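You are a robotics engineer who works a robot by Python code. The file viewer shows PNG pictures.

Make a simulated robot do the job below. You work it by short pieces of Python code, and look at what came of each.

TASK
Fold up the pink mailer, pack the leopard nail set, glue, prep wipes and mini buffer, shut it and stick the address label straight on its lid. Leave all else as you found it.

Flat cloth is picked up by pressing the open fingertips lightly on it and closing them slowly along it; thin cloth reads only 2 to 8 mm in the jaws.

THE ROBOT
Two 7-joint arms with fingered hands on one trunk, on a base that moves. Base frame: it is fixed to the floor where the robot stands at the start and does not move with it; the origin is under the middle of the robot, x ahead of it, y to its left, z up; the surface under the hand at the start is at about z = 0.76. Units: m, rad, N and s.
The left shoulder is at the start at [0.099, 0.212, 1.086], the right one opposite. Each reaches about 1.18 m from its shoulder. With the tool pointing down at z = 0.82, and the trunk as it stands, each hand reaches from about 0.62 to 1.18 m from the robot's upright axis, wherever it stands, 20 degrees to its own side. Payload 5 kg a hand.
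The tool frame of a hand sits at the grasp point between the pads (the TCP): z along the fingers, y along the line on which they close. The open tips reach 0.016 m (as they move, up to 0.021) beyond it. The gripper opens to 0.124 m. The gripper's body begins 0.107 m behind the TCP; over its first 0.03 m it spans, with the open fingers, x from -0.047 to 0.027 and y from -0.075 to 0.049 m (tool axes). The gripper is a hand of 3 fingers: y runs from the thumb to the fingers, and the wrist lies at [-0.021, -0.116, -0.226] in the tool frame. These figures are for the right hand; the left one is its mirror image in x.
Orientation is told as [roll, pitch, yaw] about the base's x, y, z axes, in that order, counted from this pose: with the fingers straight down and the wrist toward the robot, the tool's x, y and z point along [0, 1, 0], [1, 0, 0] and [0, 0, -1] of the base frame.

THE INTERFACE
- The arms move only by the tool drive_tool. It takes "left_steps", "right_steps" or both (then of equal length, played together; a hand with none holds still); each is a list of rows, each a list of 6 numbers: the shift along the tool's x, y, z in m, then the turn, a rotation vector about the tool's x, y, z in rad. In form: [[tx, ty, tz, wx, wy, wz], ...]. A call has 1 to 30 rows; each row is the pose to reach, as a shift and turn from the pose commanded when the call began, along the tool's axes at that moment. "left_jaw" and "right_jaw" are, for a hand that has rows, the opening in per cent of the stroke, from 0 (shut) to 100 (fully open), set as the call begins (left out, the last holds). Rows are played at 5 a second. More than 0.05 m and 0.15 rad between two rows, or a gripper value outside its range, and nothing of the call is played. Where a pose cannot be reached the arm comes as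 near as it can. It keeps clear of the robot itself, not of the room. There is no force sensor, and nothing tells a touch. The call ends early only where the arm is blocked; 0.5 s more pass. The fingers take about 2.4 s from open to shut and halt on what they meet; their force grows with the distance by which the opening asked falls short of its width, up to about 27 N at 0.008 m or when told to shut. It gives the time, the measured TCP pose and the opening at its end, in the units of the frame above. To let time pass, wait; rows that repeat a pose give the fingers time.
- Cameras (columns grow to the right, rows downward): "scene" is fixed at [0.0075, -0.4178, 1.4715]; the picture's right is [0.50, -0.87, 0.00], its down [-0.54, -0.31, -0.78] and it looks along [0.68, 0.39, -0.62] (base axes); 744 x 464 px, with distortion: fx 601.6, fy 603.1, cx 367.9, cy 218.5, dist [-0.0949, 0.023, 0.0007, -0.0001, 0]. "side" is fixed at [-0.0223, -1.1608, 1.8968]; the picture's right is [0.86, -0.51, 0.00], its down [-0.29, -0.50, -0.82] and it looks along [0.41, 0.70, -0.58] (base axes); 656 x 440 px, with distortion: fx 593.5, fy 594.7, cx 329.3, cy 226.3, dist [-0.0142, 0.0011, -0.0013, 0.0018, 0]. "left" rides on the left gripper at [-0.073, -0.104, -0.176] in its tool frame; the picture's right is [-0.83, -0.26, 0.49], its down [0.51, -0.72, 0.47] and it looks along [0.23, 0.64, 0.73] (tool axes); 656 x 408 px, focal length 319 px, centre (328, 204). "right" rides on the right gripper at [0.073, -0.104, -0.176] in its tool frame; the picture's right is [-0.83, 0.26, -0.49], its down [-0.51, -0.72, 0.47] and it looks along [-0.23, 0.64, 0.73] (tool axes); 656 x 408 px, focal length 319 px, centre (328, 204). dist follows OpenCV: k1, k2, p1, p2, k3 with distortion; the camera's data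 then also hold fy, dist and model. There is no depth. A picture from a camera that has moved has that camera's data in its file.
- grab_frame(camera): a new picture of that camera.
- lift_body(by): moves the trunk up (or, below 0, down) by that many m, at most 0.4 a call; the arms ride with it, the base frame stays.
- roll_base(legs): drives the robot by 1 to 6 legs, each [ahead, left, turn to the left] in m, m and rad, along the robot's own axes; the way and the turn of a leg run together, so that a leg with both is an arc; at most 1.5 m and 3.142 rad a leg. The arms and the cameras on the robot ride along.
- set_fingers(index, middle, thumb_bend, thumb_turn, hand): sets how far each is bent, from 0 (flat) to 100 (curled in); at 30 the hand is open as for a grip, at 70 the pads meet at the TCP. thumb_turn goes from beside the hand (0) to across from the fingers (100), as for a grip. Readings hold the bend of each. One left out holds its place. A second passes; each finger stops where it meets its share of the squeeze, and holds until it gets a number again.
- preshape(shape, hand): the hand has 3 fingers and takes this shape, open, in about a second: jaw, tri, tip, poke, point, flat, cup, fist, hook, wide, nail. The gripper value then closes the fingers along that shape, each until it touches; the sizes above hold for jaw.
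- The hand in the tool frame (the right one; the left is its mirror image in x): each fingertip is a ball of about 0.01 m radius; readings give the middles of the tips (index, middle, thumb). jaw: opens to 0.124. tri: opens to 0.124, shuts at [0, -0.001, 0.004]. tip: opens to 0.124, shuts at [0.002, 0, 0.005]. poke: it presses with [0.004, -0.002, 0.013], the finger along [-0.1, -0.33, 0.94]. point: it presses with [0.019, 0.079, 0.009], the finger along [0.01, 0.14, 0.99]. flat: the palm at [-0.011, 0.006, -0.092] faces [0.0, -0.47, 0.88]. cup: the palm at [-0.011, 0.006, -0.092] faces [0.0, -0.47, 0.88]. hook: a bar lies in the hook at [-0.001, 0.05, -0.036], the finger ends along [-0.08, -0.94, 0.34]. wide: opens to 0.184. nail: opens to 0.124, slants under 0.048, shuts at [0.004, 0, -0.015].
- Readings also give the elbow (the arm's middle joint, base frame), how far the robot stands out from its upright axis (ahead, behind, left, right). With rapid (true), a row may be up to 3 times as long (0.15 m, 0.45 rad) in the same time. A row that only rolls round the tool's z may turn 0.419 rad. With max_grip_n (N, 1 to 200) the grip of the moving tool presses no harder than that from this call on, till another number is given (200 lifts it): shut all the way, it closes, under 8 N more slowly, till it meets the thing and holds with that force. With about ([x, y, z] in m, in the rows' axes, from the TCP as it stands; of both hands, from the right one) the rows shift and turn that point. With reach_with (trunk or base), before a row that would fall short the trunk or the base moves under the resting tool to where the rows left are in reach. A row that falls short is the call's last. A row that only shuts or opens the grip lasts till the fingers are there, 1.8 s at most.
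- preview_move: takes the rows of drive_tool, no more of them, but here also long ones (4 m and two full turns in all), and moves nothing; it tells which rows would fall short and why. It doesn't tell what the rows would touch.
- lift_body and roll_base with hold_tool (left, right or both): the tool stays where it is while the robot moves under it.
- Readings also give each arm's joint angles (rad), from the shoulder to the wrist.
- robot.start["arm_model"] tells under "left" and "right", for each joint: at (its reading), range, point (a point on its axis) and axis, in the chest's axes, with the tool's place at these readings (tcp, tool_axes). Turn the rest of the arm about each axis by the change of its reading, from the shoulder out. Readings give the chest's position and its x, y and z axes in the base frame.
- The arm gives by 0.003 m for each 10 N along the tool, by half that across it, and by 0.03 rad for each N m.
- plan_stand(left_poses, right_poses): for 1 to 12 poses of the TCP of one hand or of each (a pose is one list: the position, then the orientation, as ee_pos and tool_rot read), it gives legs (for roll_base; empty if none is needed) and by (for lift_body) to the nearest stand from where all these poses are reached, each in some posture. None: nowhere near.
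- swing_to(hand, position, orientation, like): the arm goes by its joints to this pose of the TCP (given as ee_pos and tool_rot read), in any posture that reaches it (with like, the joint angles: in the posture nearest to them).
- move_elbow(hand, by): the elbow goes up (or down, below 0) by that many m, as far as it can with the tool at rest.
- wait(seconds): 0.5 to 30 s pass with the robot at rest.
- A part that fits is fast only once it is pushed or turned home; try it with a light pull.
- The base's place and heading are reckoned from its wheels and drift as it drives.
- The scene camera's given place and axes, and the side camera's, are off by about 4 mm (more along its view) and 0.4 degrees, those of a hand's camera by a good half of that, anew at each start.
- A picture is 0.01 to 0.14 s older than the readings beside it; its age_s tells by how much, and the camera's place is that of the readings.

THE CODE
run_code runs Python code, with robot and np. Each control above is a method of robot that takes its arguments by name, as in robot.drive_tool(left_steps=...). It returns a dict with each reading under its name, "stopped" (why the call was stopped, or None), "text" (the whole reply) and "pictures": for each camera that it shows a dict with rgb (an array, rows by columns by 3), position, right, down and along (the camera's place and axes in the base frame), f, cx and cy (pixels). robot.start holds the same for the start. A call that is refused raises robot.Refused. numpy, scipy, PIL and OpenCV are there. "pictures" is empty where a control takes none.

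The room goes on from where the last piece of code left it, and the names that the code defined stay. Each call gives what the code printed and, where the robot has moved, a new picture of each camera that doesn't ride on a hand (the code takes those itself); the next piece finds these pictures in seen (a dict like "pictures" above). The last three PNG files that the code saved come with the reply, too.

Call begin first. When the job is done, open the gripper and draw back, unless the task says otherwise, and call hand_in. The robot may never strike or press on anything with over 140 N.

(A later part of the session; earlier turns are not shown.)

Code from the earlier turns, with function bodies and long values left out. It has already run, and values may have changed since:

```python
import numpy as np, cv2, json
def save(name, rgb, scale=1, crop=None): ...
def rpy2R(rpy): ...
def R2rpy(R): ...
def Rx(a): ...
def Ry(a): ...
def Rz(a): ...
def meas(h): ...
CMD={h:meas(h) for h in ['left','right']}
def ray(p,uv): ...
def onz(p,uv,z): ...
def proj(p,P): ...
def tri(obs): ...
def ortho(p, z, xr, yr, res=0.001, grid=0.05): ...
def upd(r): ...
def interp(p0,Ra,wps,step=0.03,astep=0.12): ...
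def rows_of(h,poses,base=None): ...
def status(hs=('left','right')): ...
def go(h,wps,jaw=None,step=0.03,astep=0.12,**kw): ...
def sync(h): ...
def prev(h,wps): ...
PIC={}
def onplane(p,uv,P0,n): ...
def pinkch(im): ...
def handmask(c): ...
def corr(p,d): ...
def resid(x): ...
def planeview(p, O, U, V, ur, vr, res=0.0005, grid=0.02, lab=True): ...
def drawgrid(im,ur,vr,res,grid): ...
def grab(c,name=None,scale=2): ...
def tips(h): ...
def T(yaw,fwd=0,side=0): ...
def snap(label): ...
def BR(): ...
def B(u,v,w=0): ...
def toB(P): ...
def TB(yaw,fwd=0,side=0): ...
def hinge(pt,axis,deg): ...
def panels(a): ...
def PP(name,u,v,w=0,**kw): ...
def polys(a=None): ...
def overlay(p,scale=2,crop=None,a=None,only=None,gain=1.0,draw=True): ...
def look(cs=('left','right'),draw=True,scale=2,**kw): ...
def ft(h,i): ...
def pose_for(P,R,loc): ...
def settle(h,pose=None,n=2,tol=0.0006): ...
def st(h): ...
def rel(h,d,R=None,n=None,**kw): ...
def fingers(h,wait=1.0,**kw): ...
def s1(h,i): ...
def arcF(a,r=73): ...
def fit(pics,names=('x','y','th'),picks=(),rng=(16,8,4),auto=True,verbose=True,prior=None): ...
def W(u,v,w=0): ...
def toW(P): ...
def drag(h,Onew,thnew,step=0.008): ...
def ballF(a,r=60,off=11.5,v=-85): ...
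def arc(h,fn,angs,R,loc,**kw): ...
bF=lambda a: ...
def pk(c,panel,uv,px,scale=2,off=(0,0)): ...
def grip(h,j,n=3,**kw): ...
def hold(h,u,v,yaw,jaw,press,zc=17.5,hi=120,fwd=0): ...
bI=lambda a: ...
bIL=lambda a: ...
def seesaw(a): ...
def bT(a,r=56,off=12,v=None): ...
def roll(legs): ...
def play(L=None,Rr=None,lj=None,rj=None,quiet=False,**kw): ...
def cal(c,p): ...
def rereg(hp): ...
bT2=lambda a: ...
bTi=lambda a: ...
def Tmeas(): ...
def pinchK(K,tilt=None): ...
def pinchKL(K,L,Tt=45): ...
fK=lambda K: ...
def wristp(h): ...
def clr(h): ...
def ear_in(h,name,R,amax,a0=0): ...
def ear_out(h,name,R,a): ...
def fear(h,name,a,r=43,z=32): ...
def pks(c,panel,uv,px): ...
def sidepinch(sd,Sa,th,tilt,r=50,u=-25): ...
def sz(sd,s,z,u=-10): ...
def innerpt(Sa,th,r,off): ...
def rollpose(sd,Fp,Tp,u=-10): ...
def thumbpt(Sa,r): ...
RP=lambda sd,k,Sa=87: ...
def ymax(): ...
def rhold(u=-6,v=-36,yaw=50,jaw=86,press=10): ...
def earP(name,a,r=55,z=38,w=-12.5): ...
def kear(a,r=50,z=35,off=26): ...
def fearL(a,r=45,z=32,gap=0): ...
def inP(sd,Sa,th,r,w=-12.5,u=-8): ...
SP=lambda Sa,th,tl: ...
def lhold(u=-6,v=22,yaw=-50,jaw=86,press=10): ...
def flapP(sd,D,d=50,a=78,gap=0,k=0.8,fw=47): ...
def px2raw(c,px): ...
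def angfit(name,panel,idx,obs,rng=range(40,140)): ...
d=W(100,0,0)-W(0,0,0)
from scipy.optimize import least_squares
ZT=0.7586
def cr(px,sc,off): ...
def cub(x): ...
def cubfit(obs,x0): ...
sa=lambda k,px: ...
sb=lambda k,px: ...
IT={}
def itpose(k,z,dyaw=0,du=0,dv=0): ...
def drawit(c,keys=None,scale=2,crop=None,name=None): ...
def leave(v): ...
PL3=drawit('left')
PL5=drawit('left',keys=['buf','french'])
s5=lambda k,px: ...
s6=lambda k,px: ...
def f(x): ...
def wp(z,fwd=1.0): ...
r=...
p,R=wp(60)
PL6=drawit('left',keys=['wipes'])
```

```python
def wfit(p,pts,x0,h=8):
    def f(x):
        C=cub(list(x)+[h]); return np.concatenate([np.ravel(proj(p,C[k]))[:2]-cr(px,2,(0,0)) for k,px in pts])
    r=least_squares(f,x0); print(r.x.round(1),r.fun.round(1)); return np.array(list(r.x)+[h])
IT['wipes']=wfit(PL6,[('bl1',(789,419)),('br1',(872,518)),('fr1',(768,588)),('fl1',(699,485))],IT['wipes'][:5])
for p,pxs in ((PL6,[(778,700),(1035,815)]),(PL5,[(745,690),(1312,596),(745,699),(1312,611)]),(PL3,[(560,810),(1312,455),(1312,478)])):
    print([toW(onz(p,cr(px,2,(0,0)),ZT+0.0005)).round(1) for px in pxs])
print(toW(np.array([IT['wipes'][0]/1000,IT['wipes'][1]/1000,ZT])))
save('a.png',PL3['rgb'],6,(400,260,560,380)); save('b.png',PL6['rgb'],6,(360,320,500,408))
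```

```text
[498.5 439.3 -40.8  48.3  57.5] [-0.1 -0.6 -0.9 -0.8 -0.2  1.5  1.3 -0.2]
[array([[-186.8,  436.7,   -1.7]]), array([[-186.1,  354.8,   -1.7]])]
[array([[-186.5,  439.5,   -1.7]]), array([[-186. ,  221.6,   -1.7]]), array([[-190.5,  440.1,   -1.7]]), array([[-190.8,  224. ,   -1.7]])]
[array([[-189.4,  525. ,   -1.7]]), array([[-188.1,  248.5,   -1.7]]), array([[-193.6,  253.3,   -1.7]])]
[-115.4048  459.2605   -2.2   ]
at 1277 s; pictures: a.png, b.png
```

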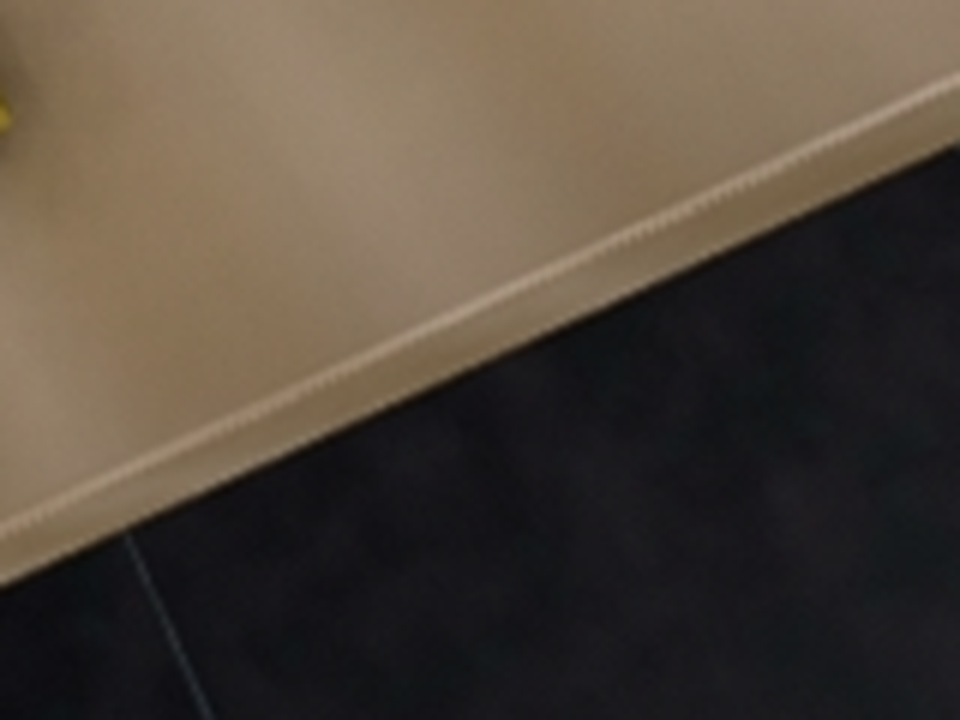

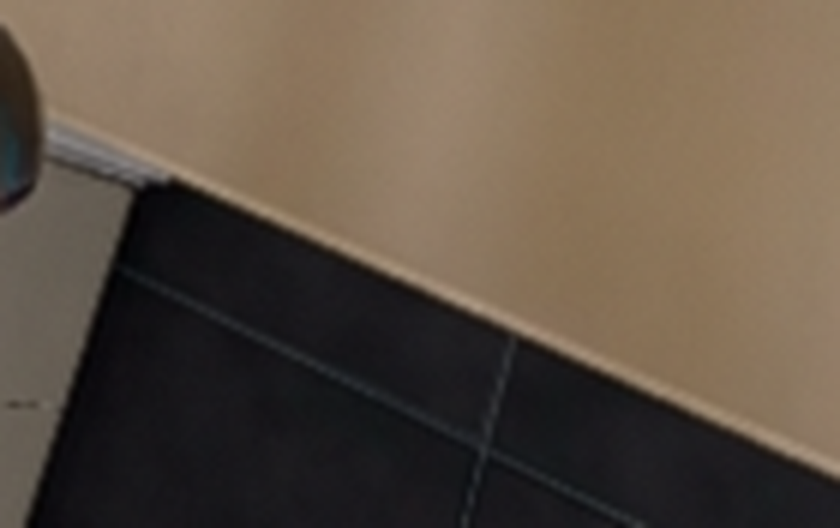

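```python
IT['wipes'][3:5]=(50,56)
thT=-3.78
def WP(u,v,z,yaw=0,fwd=1.0): 
    p=W(u,v,0); p[2]=ZT+z/1000; return (p,T(thT+yaw,fwd))
print(prev('left',[WP(-197,440,40,90,0),WP(-197,440,9,90,0)]))
go('left',[wp(45),wp(24)],step=0.02,quiet=True); settle('left')
go('left',wp(18),step=0.006,quiet=True); st('left')
grip('left',41,n=3,max_grip_n=3)
p,R=CMD['left']; w0=toW(p); print(w0)
y0=IT['wipes'][2]+90-thT
go('left',[WP(w0[0]+(-135-w0[0])*s,w0[1]+(440-w0[1])*s,17.8,y0*(1-s)) for s in np.linspace(0.1,1,10)],step=0.01,astep=0.1); print(ymax())
grip('left',56,n=2)
look(['left'],draw=False,gain=1.4)
```

```text
every row is in reach
left fingertips at the last pose, as now bent (base frame): [[0.426, 0.471, 0.763], [0.402, 0.473, 0.763], [0.413, 0.379, 0.764]]
left tcpB [-48.8 474.3  15.8] err [ 0.6  0.3 -0. ] ang [ 0.3  0.2 -0.3] tipsB [[-16.2, 505.7, 11.0], [-34.1, 520.4, 11.5], [-76.9, 437.5, 10.9]] loc [[-7.4, 44.6, 5.6], [15.8, 45.7, 5.2], [0.5, -46.4, 4.0]]
left gap 0.052 loc [[-7.0, 34.3, 4.9], [15.6, 34.0, 5.3], [-0.1, -38.6, 3.2]]
[-113.8074  458.0572   15.8   ]
left pos [0.4766 0.4208 0.7785] rpy [ 0.4 -1.  -3.7] err mm [-1.1 -0.5  2.1] ang [ 0.4 -0.   0.1] gap 0.0507 q [0.667, 1.443, -0.562, 1.642, 1.309, -0.552, 0.143]
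0.564
left gap 0.07 loc [[-8.0, 43.8, 5.3], [15.9, 43.8, 5.2], [-0.2, -45.9, 4.2]]
at 1286 s; pictures: scene, side, v_left.png
```

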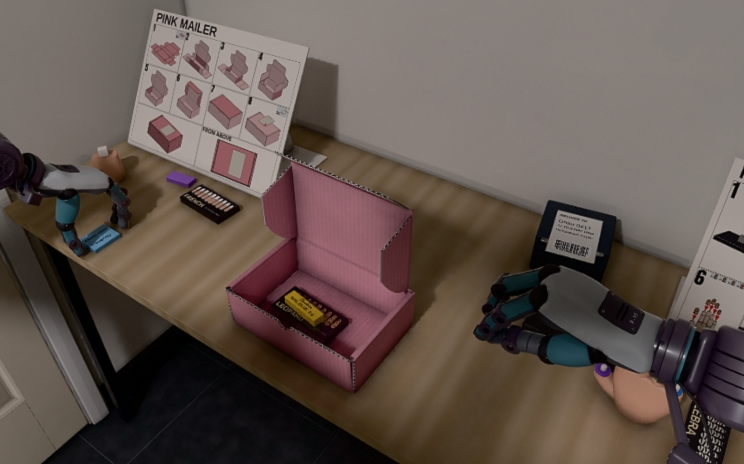

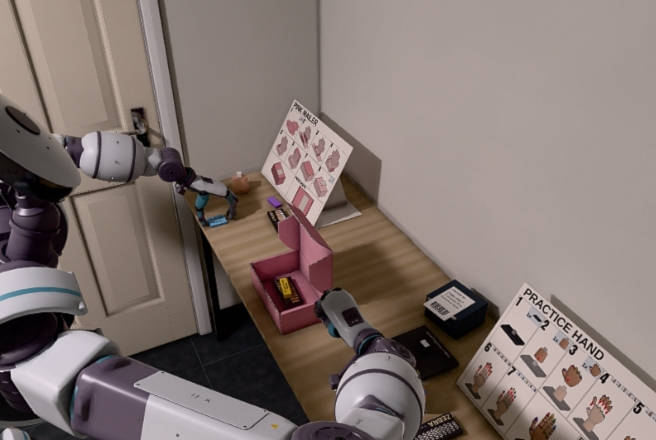

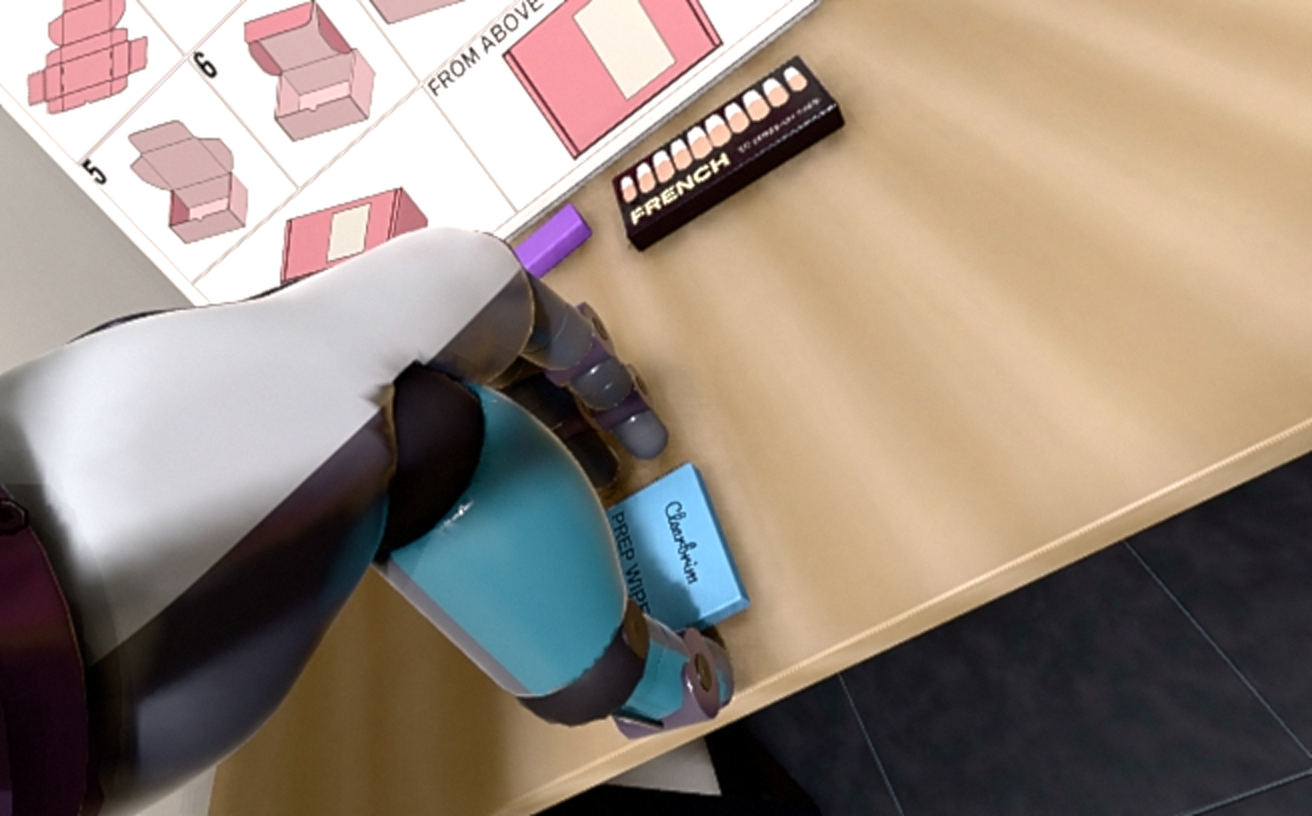

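```python
go('left',WP(-176,440,17.6),step=0.005); st('left'); print(toW(meas('left')[0]))
grab('left'); PL7=PIC['left']; save('a.png',PL7['rgb'],6,(290,200,430,350))
```

```text
left pos [0.4361 0.4231 0.7764] rpy [ 0.4 -1.  -3.7] err mm [-0.7 -0.9  0.2] ang [ 0.4 -0.   0.1] gap 0.0699 q [0.569, 1.578, -0.609, 1.723, 1.319, -0.401, 0.232]
left tcpB [-112.   454.3   15.6] err [-0.6 -1.   0.2] ang [ 0.4 -0.   0.1] tipsB [[-68.0, 446.8, 11.0], [-68.3, 470.7, 11.3], [-157.8, 453.7, 10.6]] loc [[-8.0, 43.8, 5.3], [15.9, 43.8, 5.2], [-0.2, -45.9, 4.2]]
[-176.6018  439.0152   15.6   ]
at 1289 s; pictures: scene, side, left.png, a.png
```

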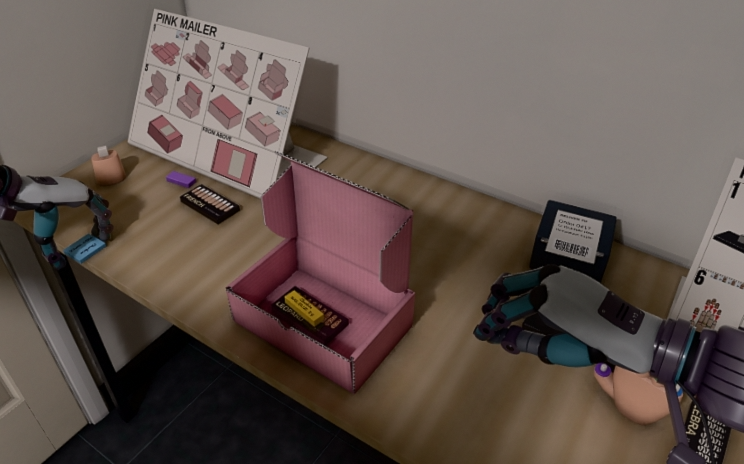

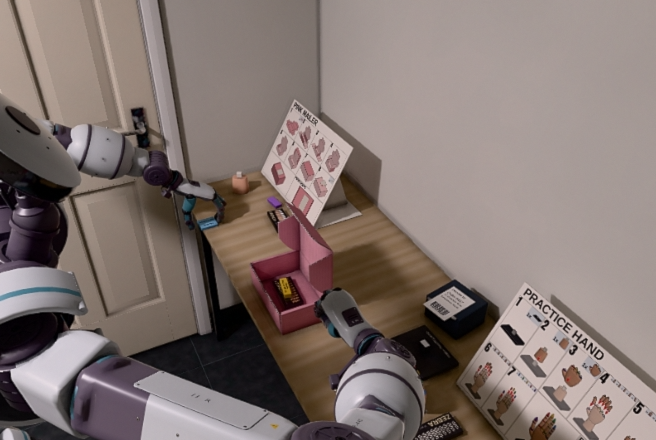

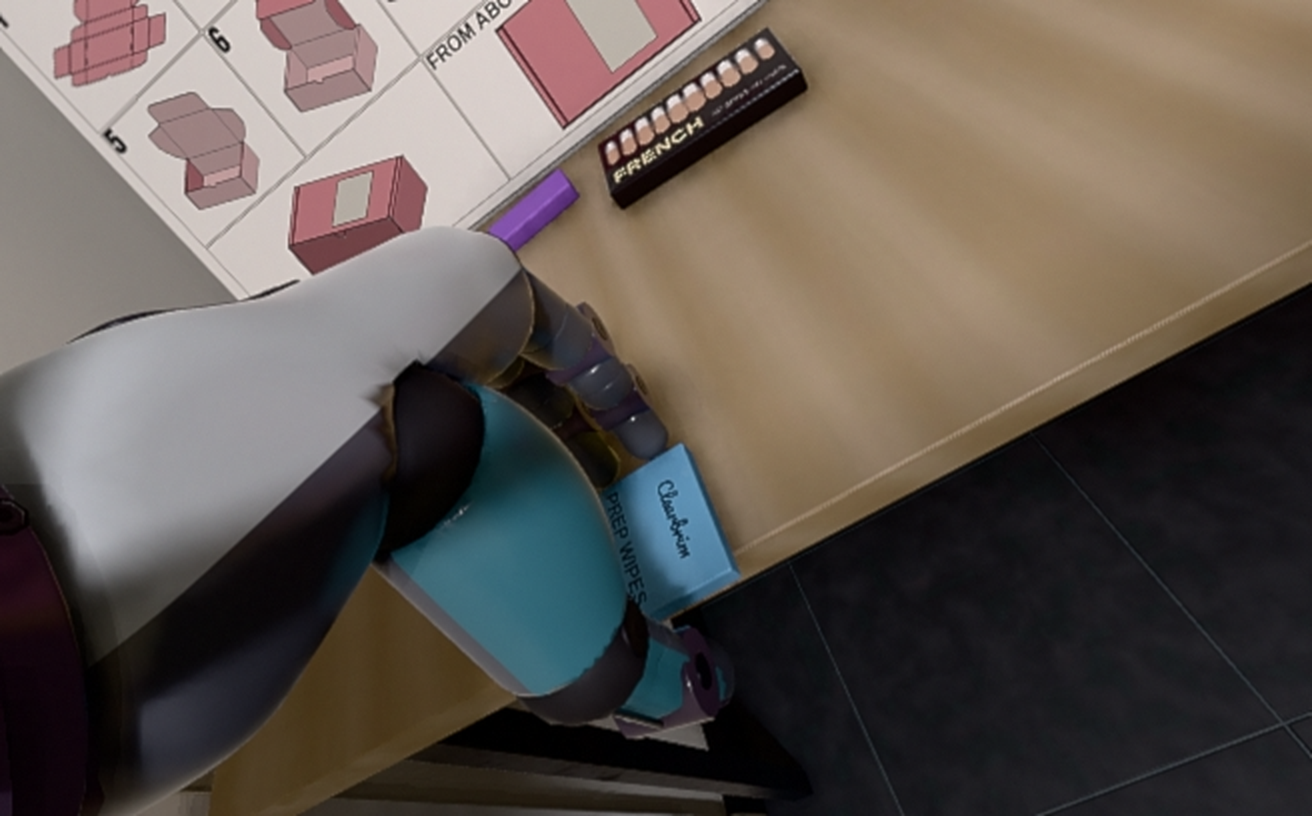

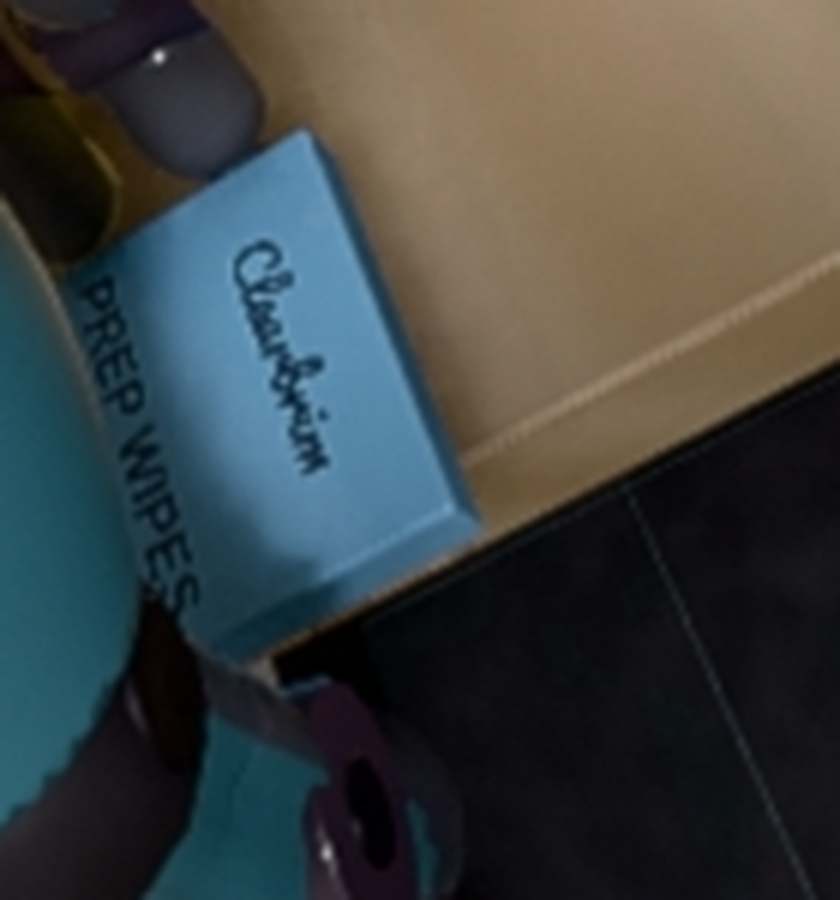

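```python
a=[toW(onz(PL7,cr(px,6,(290,200)),ZT+0.0005)).round(1) for px in ((325,150),(484,530),(455,468),(830,262))]; print(a)
ov=a[2][0]-a[1][0]; print('overhang',ov)
d=min(20.5-ov,12)
go('left',WP(-176-d,440,17.6),step=0.003,quiet=True); print(toW(meas('left')[0]))
grab('left'); PL8=PIC['left']; save('a.png',PL8['rgb'],6,(290,200,430,350))
go('left',[WP(-173-d,440,18.5),WP(-173-d,440,45)],step=0.008,quiet=True)
look(['left'],draw=False)
```

```text
[array([[-138.4,  420.2,   -1.7]]), array([[-195.6,  418.6,   -1.7]]), array([[-187.3,  419.2,   -1.7]]), array([[-186.9,  371.1,   -1.7]])]
overhang [8.3 0.6 0. ]
Traceback (most recent call last):
  File "code150", line 3, in <module>
    d=min(20.5-ov,12)
ValueError: The truth value of an array with more than one element is ambiguous. Use a.any() or a.all()
at 1289 s; pictures: none, as the robot has not moved
```

```python
d=11.5
go('left',WP(-176-d,440,17.6),step=0.003,quiet=True); print(toW(meas('left')[0]))
grab('left'); PL8=PIC['left']; save('a.png',PL8['rgb'],6,(290,200,430,350))
go('left',[WP(-173-d,440,18.5),WP(-173-d,440,45)],step=0.008,quiet=True)
look(['left'],draw=False)
```

```text
[-187.2249  439.0149   16.1   ]
at 1291 s; pictures: scene, side, left.png, a.png, v_left.png
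```

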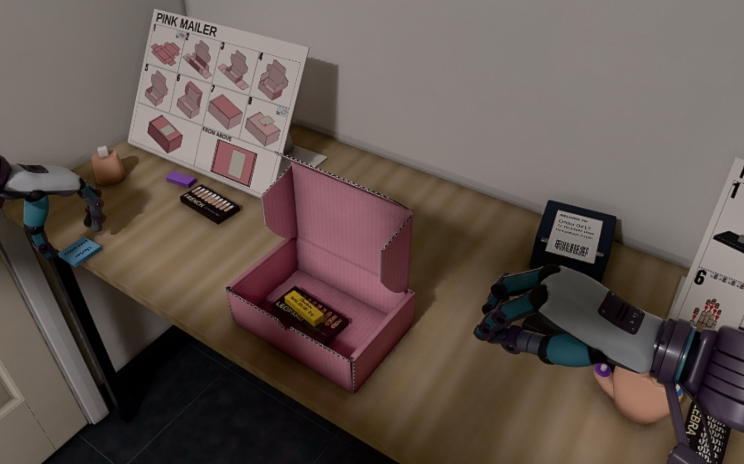

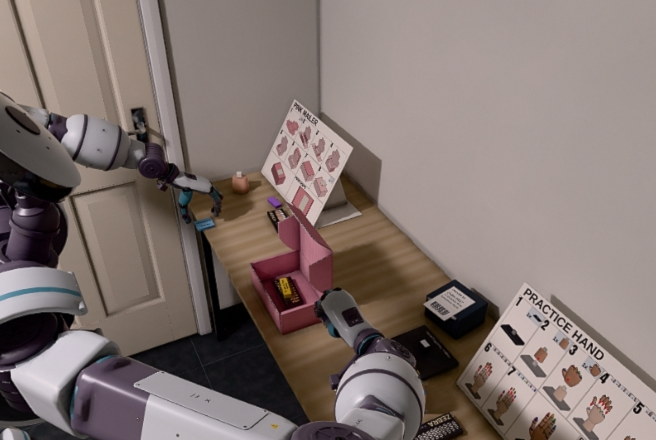

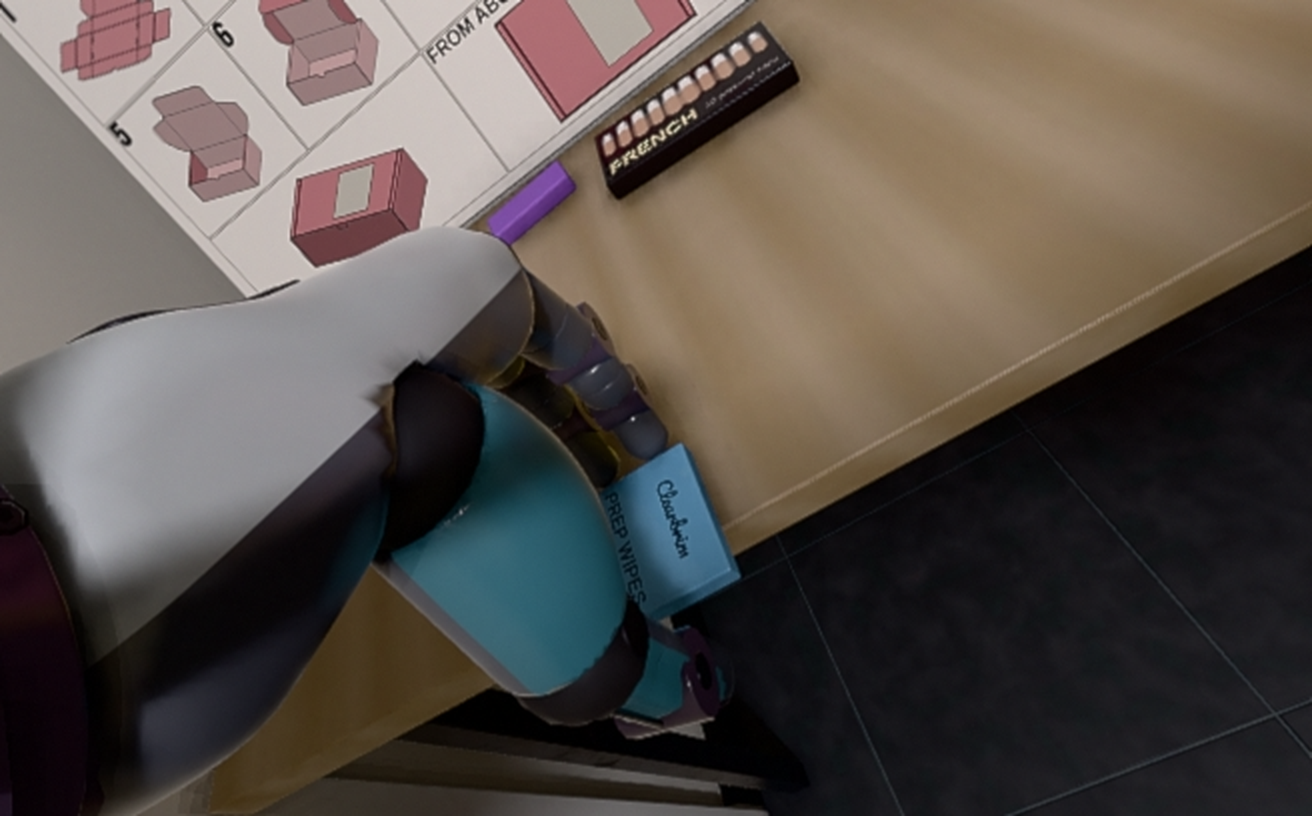

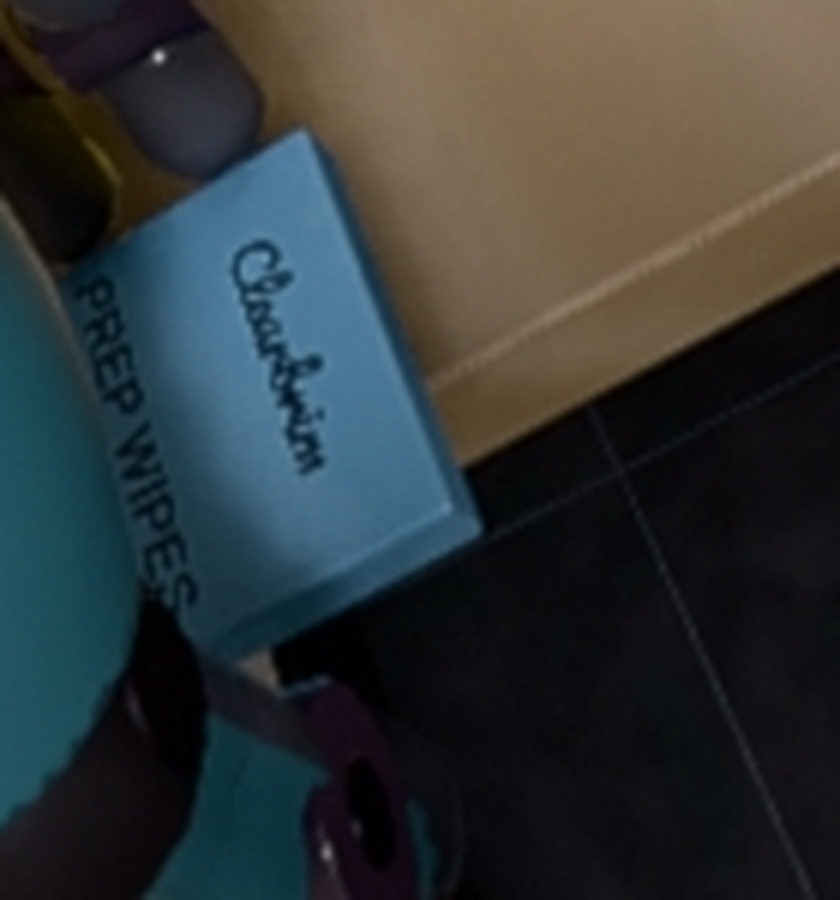

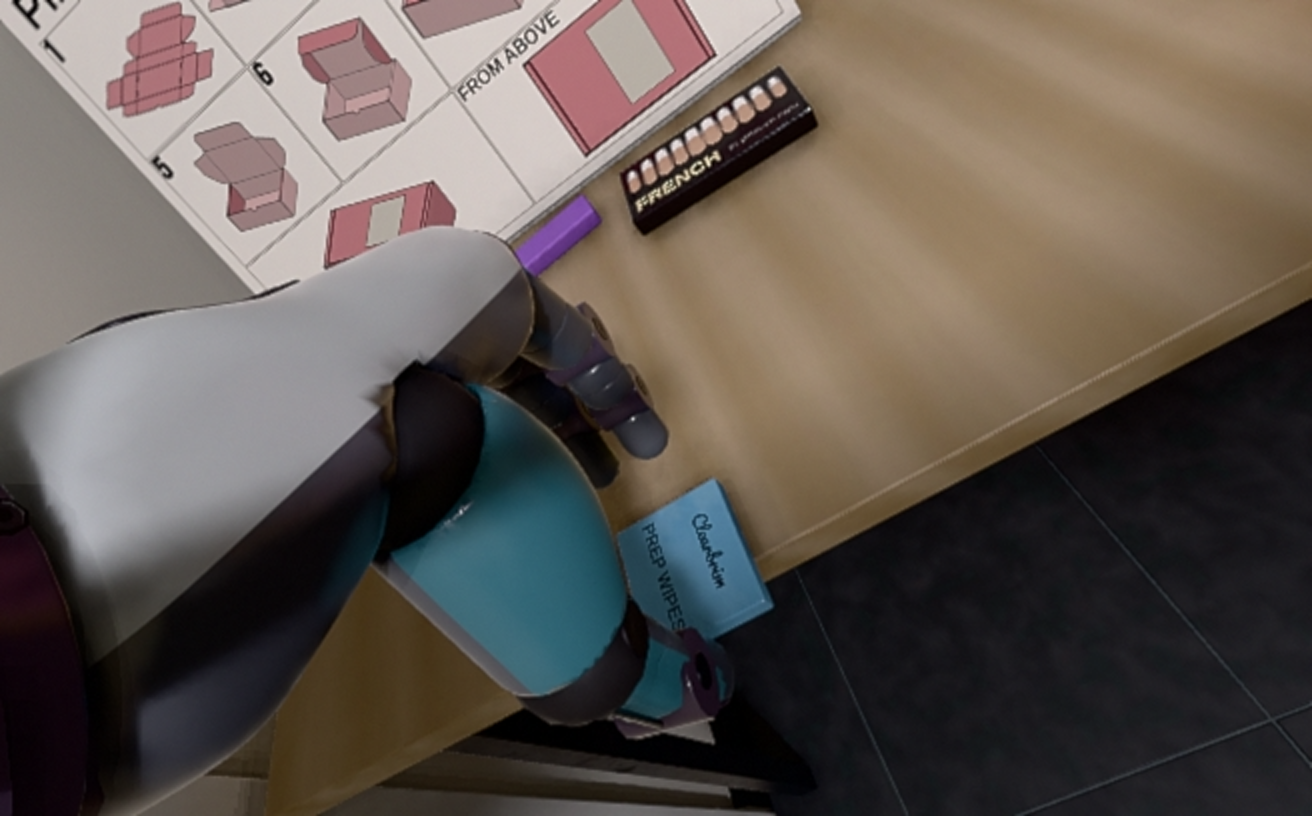

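```python
c=W(-177.8,444.3,0); IT['wipes']=np.array([c[0]*1000,c[1]*1000,thT+0.8,56.5,50,8])
go('left',[WP(-185,442,60,30,0),WP(-195,444,60,60,0),WP(-197.5,444,55,90,0)],quiet=True); print(ymax())
r=robot.preshape(shape='tip',hand='left'); upd(r)
for j in (40,38,56): grip('left',j,n=2)
go('left',WP(-197.5,444,35,90,0),quiet=True); settle('left')
PL9=drawit('left',keys=['wipes'],scale=4,crop=(220,160,480,408))
```

```text
0.545
left gap 0.0485 loc [[-0.7, 35.1, 5.0], [12.5, -4.2, -56.0], [-0.2, -36.2, 4.1]]
left gap 0.0469 loc [[0.5, 34.2, 4.5], [12.5, -4.2, -56.0], [0.5, -35.1, 4.9]]
left gap 0.0682 loc [[-0.5, 43.4, 4.7], [12.5, -4.2, -56.0], [0.0, -45.2, 4.0]]
at 1301 s; pictures: scene, side, left.png, it_left.png
```

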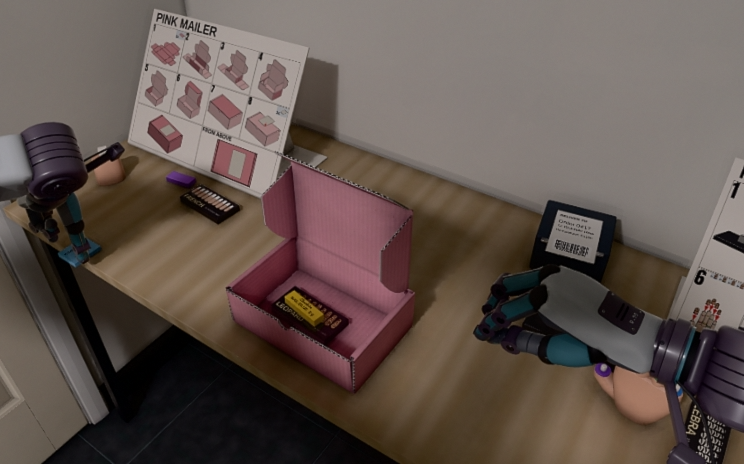

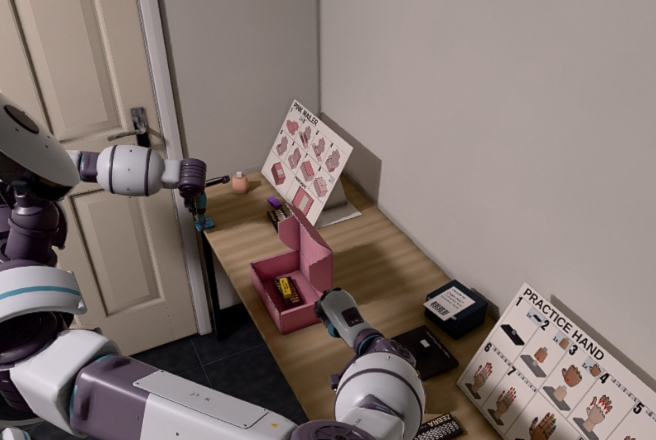

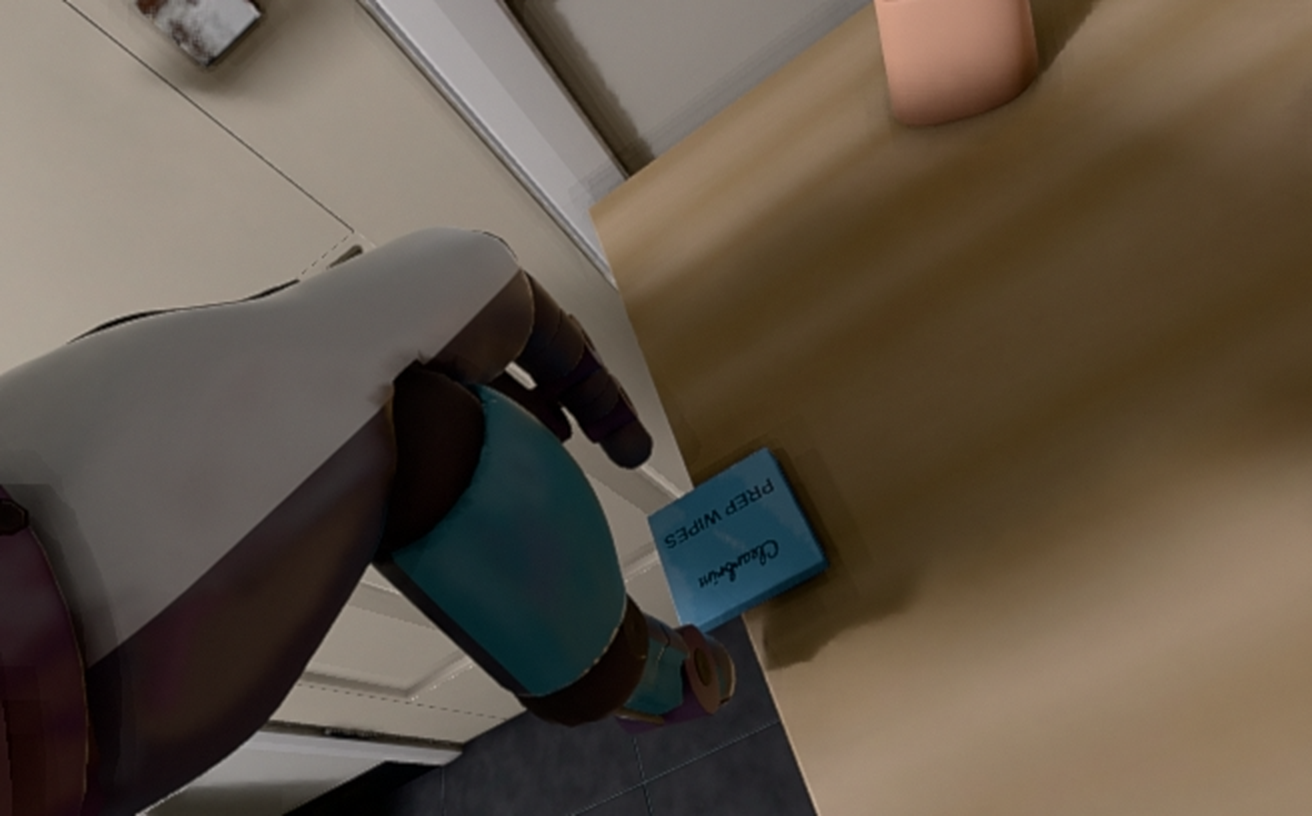

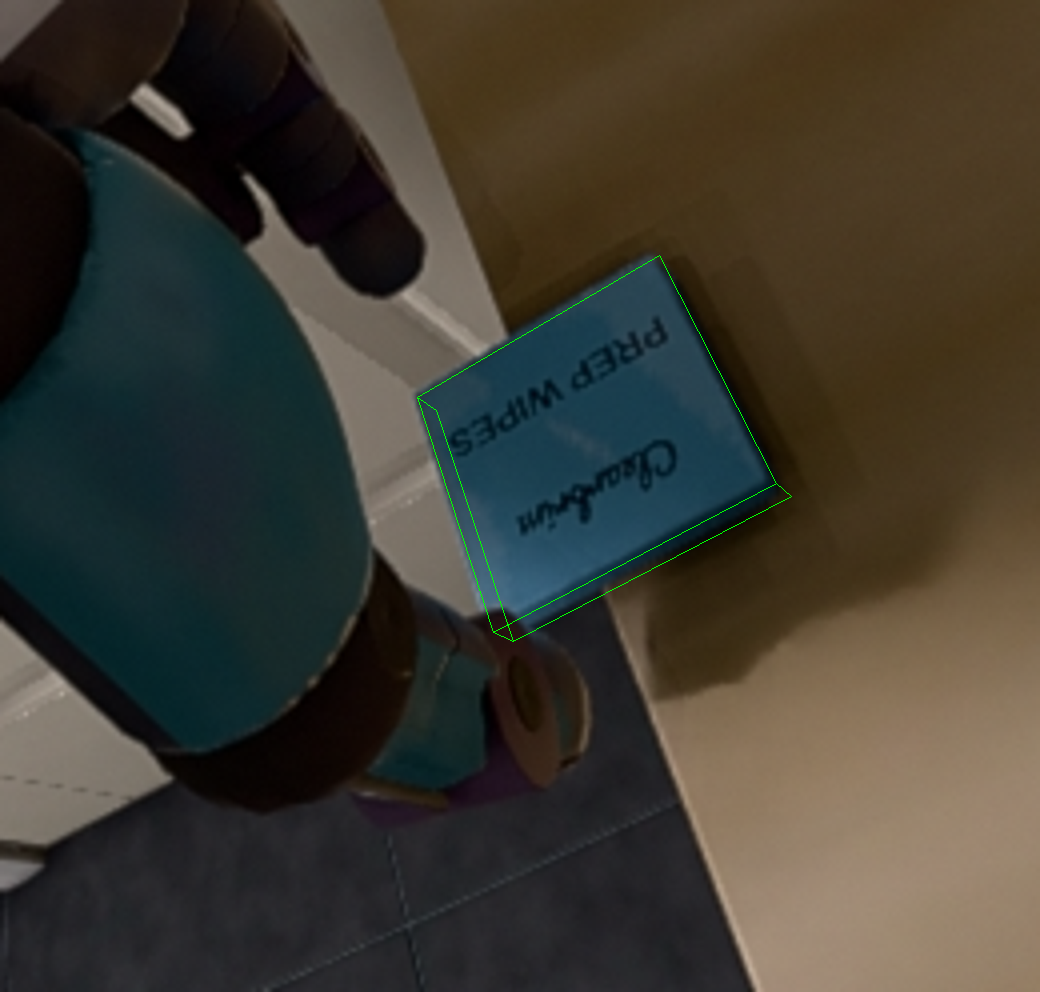

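```python
go('left',[WP(-197.8,445.3,20,90,0),WP(-197.8,445.3,9.3,90,0)],step=0.005,quiet=True); print(toW(meas('left')[0]))
st('left')
grip('left',46,n=2)
grab('left'); save('a.png',PIC['left']['rgb'],6,(270,190,420,380)); print(toW(meas('left')[0]))
```

```text
[-198.9438  441.9487    6.2   ]
left tcpB [-134.4  457.1    6.2] err [-1.1 -3.4 -0.9] ang [-0.   0.2  0. ] tipsB [[-134.3, 500.5, 1.5], [-146.6, 452.8, 62.3], [-133.9, 411.9, 2.2]] loc [[-0.5, 43.4, 4.7], [12.5, -4.2, -56.0], [0.0, -45.2, 4.0]]
left gap 0.0571 loc [[0.3, 38.0, 5.7], [13.5, -4.0, -56.6], [-0.4, -38.8, 3.9]]
[-198.4712  442.3808    8.5   ]
at 1304 s; pictures: scene, side, left.png, a.png
```

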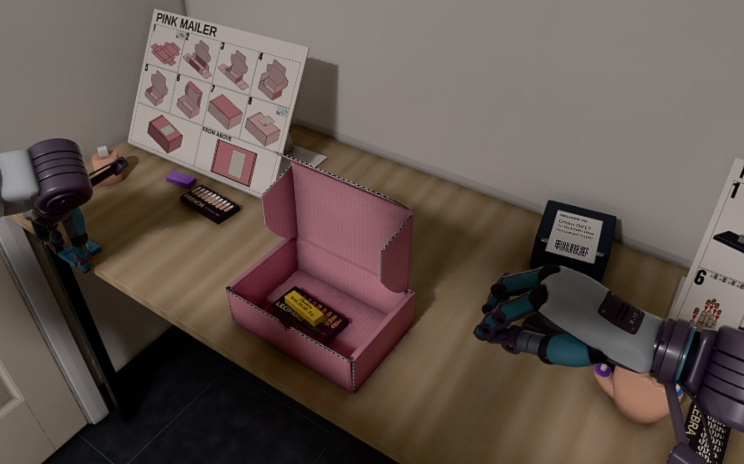

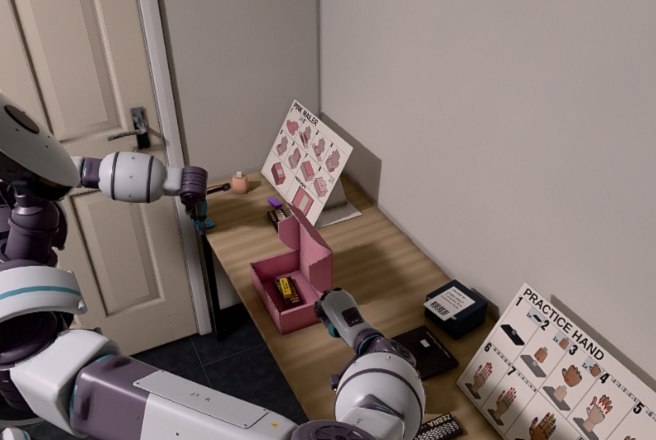

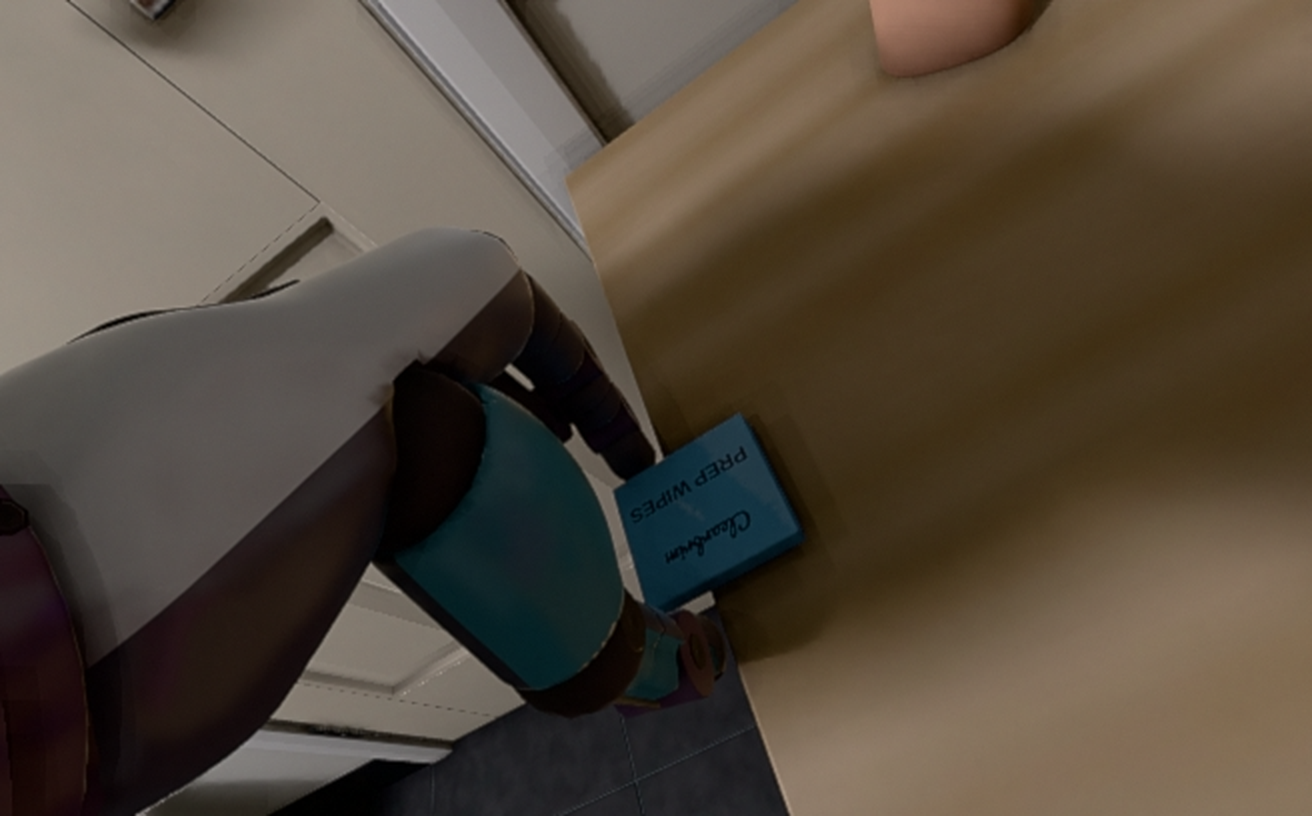

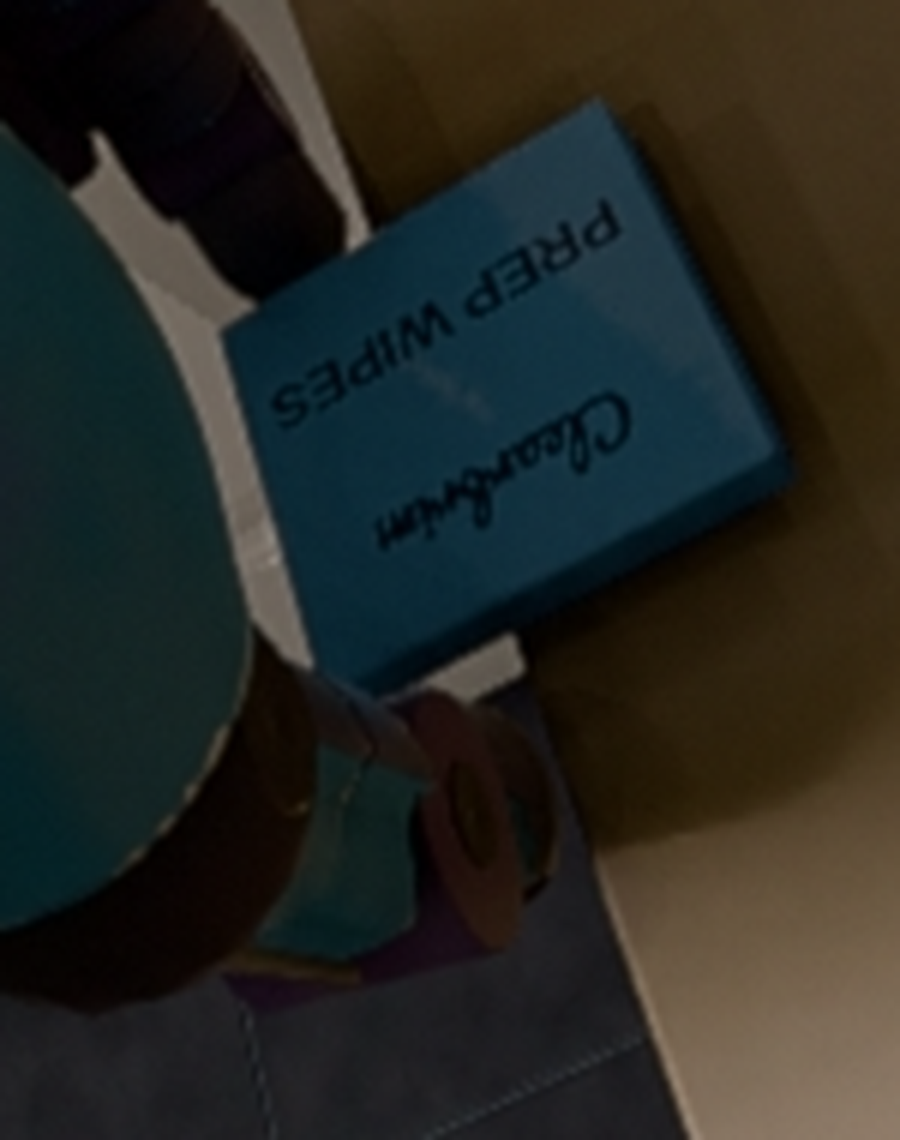

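```python
rel('left',(0,2.5,-1.5)); print(toW(meas('left')[0]))
grip('left',0,n=4,max_grip_n=8); st('left')
rel('left',(0,0,12),step=0.004)
rel('left',(45,0,0),step=0.01); st('left')
for k in range(2):
    r=robot.wait(seconds=3); upd(r); st('left')
    grab('left'); save('w%d.png'%k,PIC['left']['rgb'],5,(270,190,420,380))
```

```text
[-198.6747  446.9773    3.6   ]
left gap 0.0422 loc [[-1.6, 29.8, 4.8], [12.5, -5.0, -68.5], [-0.3, -33.9, 4.4]]
left tcpB [-134.1  461.9    3.8] err [-0.9 -1.  -1.8] ang [-0.   0.2  0. ] tipsB [[-132.8, 491.7, -1.0], [-146.3, 456.8, 72.4], [-133.5, 428.0, -0.6]] loc [[-1.6, 29.8, 4.8], [12.5, -5.0, -68.5], [-0.3, -33.9, 4.4]]
left tcpB [-89.2 461.5  19.4] err [-0.9 -1.4  1.8] ang [ 0.2 -0.2  0. ] tipsB [[-87.8, 491.3, 14.7], [-102.5, 458.1, 90.2], [-88.5, 427.6, 14.9]] loc [[-1.6, 29.8, 4.8], [13.1, -3.0, -70.9], [-0.3, -33.9, 4.4]]
left tcpB [-89.2 461.4  19. ] err [-0.9 -1.5  1.4] ang [ 0.2 -0.2  0. ] tipsB [[-87.8, 491.2, 14.3], [-102.5, 458.0, 89.8], [-88.5, 427.5, 14.5]] loc [[-1.6, 29.8, 4.8], [13.1, -3.0, -70.9], [-0.3, -33.9, 4.4]]
left tcpB [-89.2 461.4  19. ] err [-0.9 -1.5  1.4] ang [ 0.2 -0.2  0. ] tipsB [[-87.8, 491.2, 14.3], [-102.5, 458.0, 89.8], [-88.5, 427.5, 14.5]] loc [[-1.6, 29.8, 4.8], [13.1, -3.0, -70.9], [-0.3, -33.9, 4.4]]
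at 1315 s; pictures: scene, side, w0.png, left.png, w1.png
```

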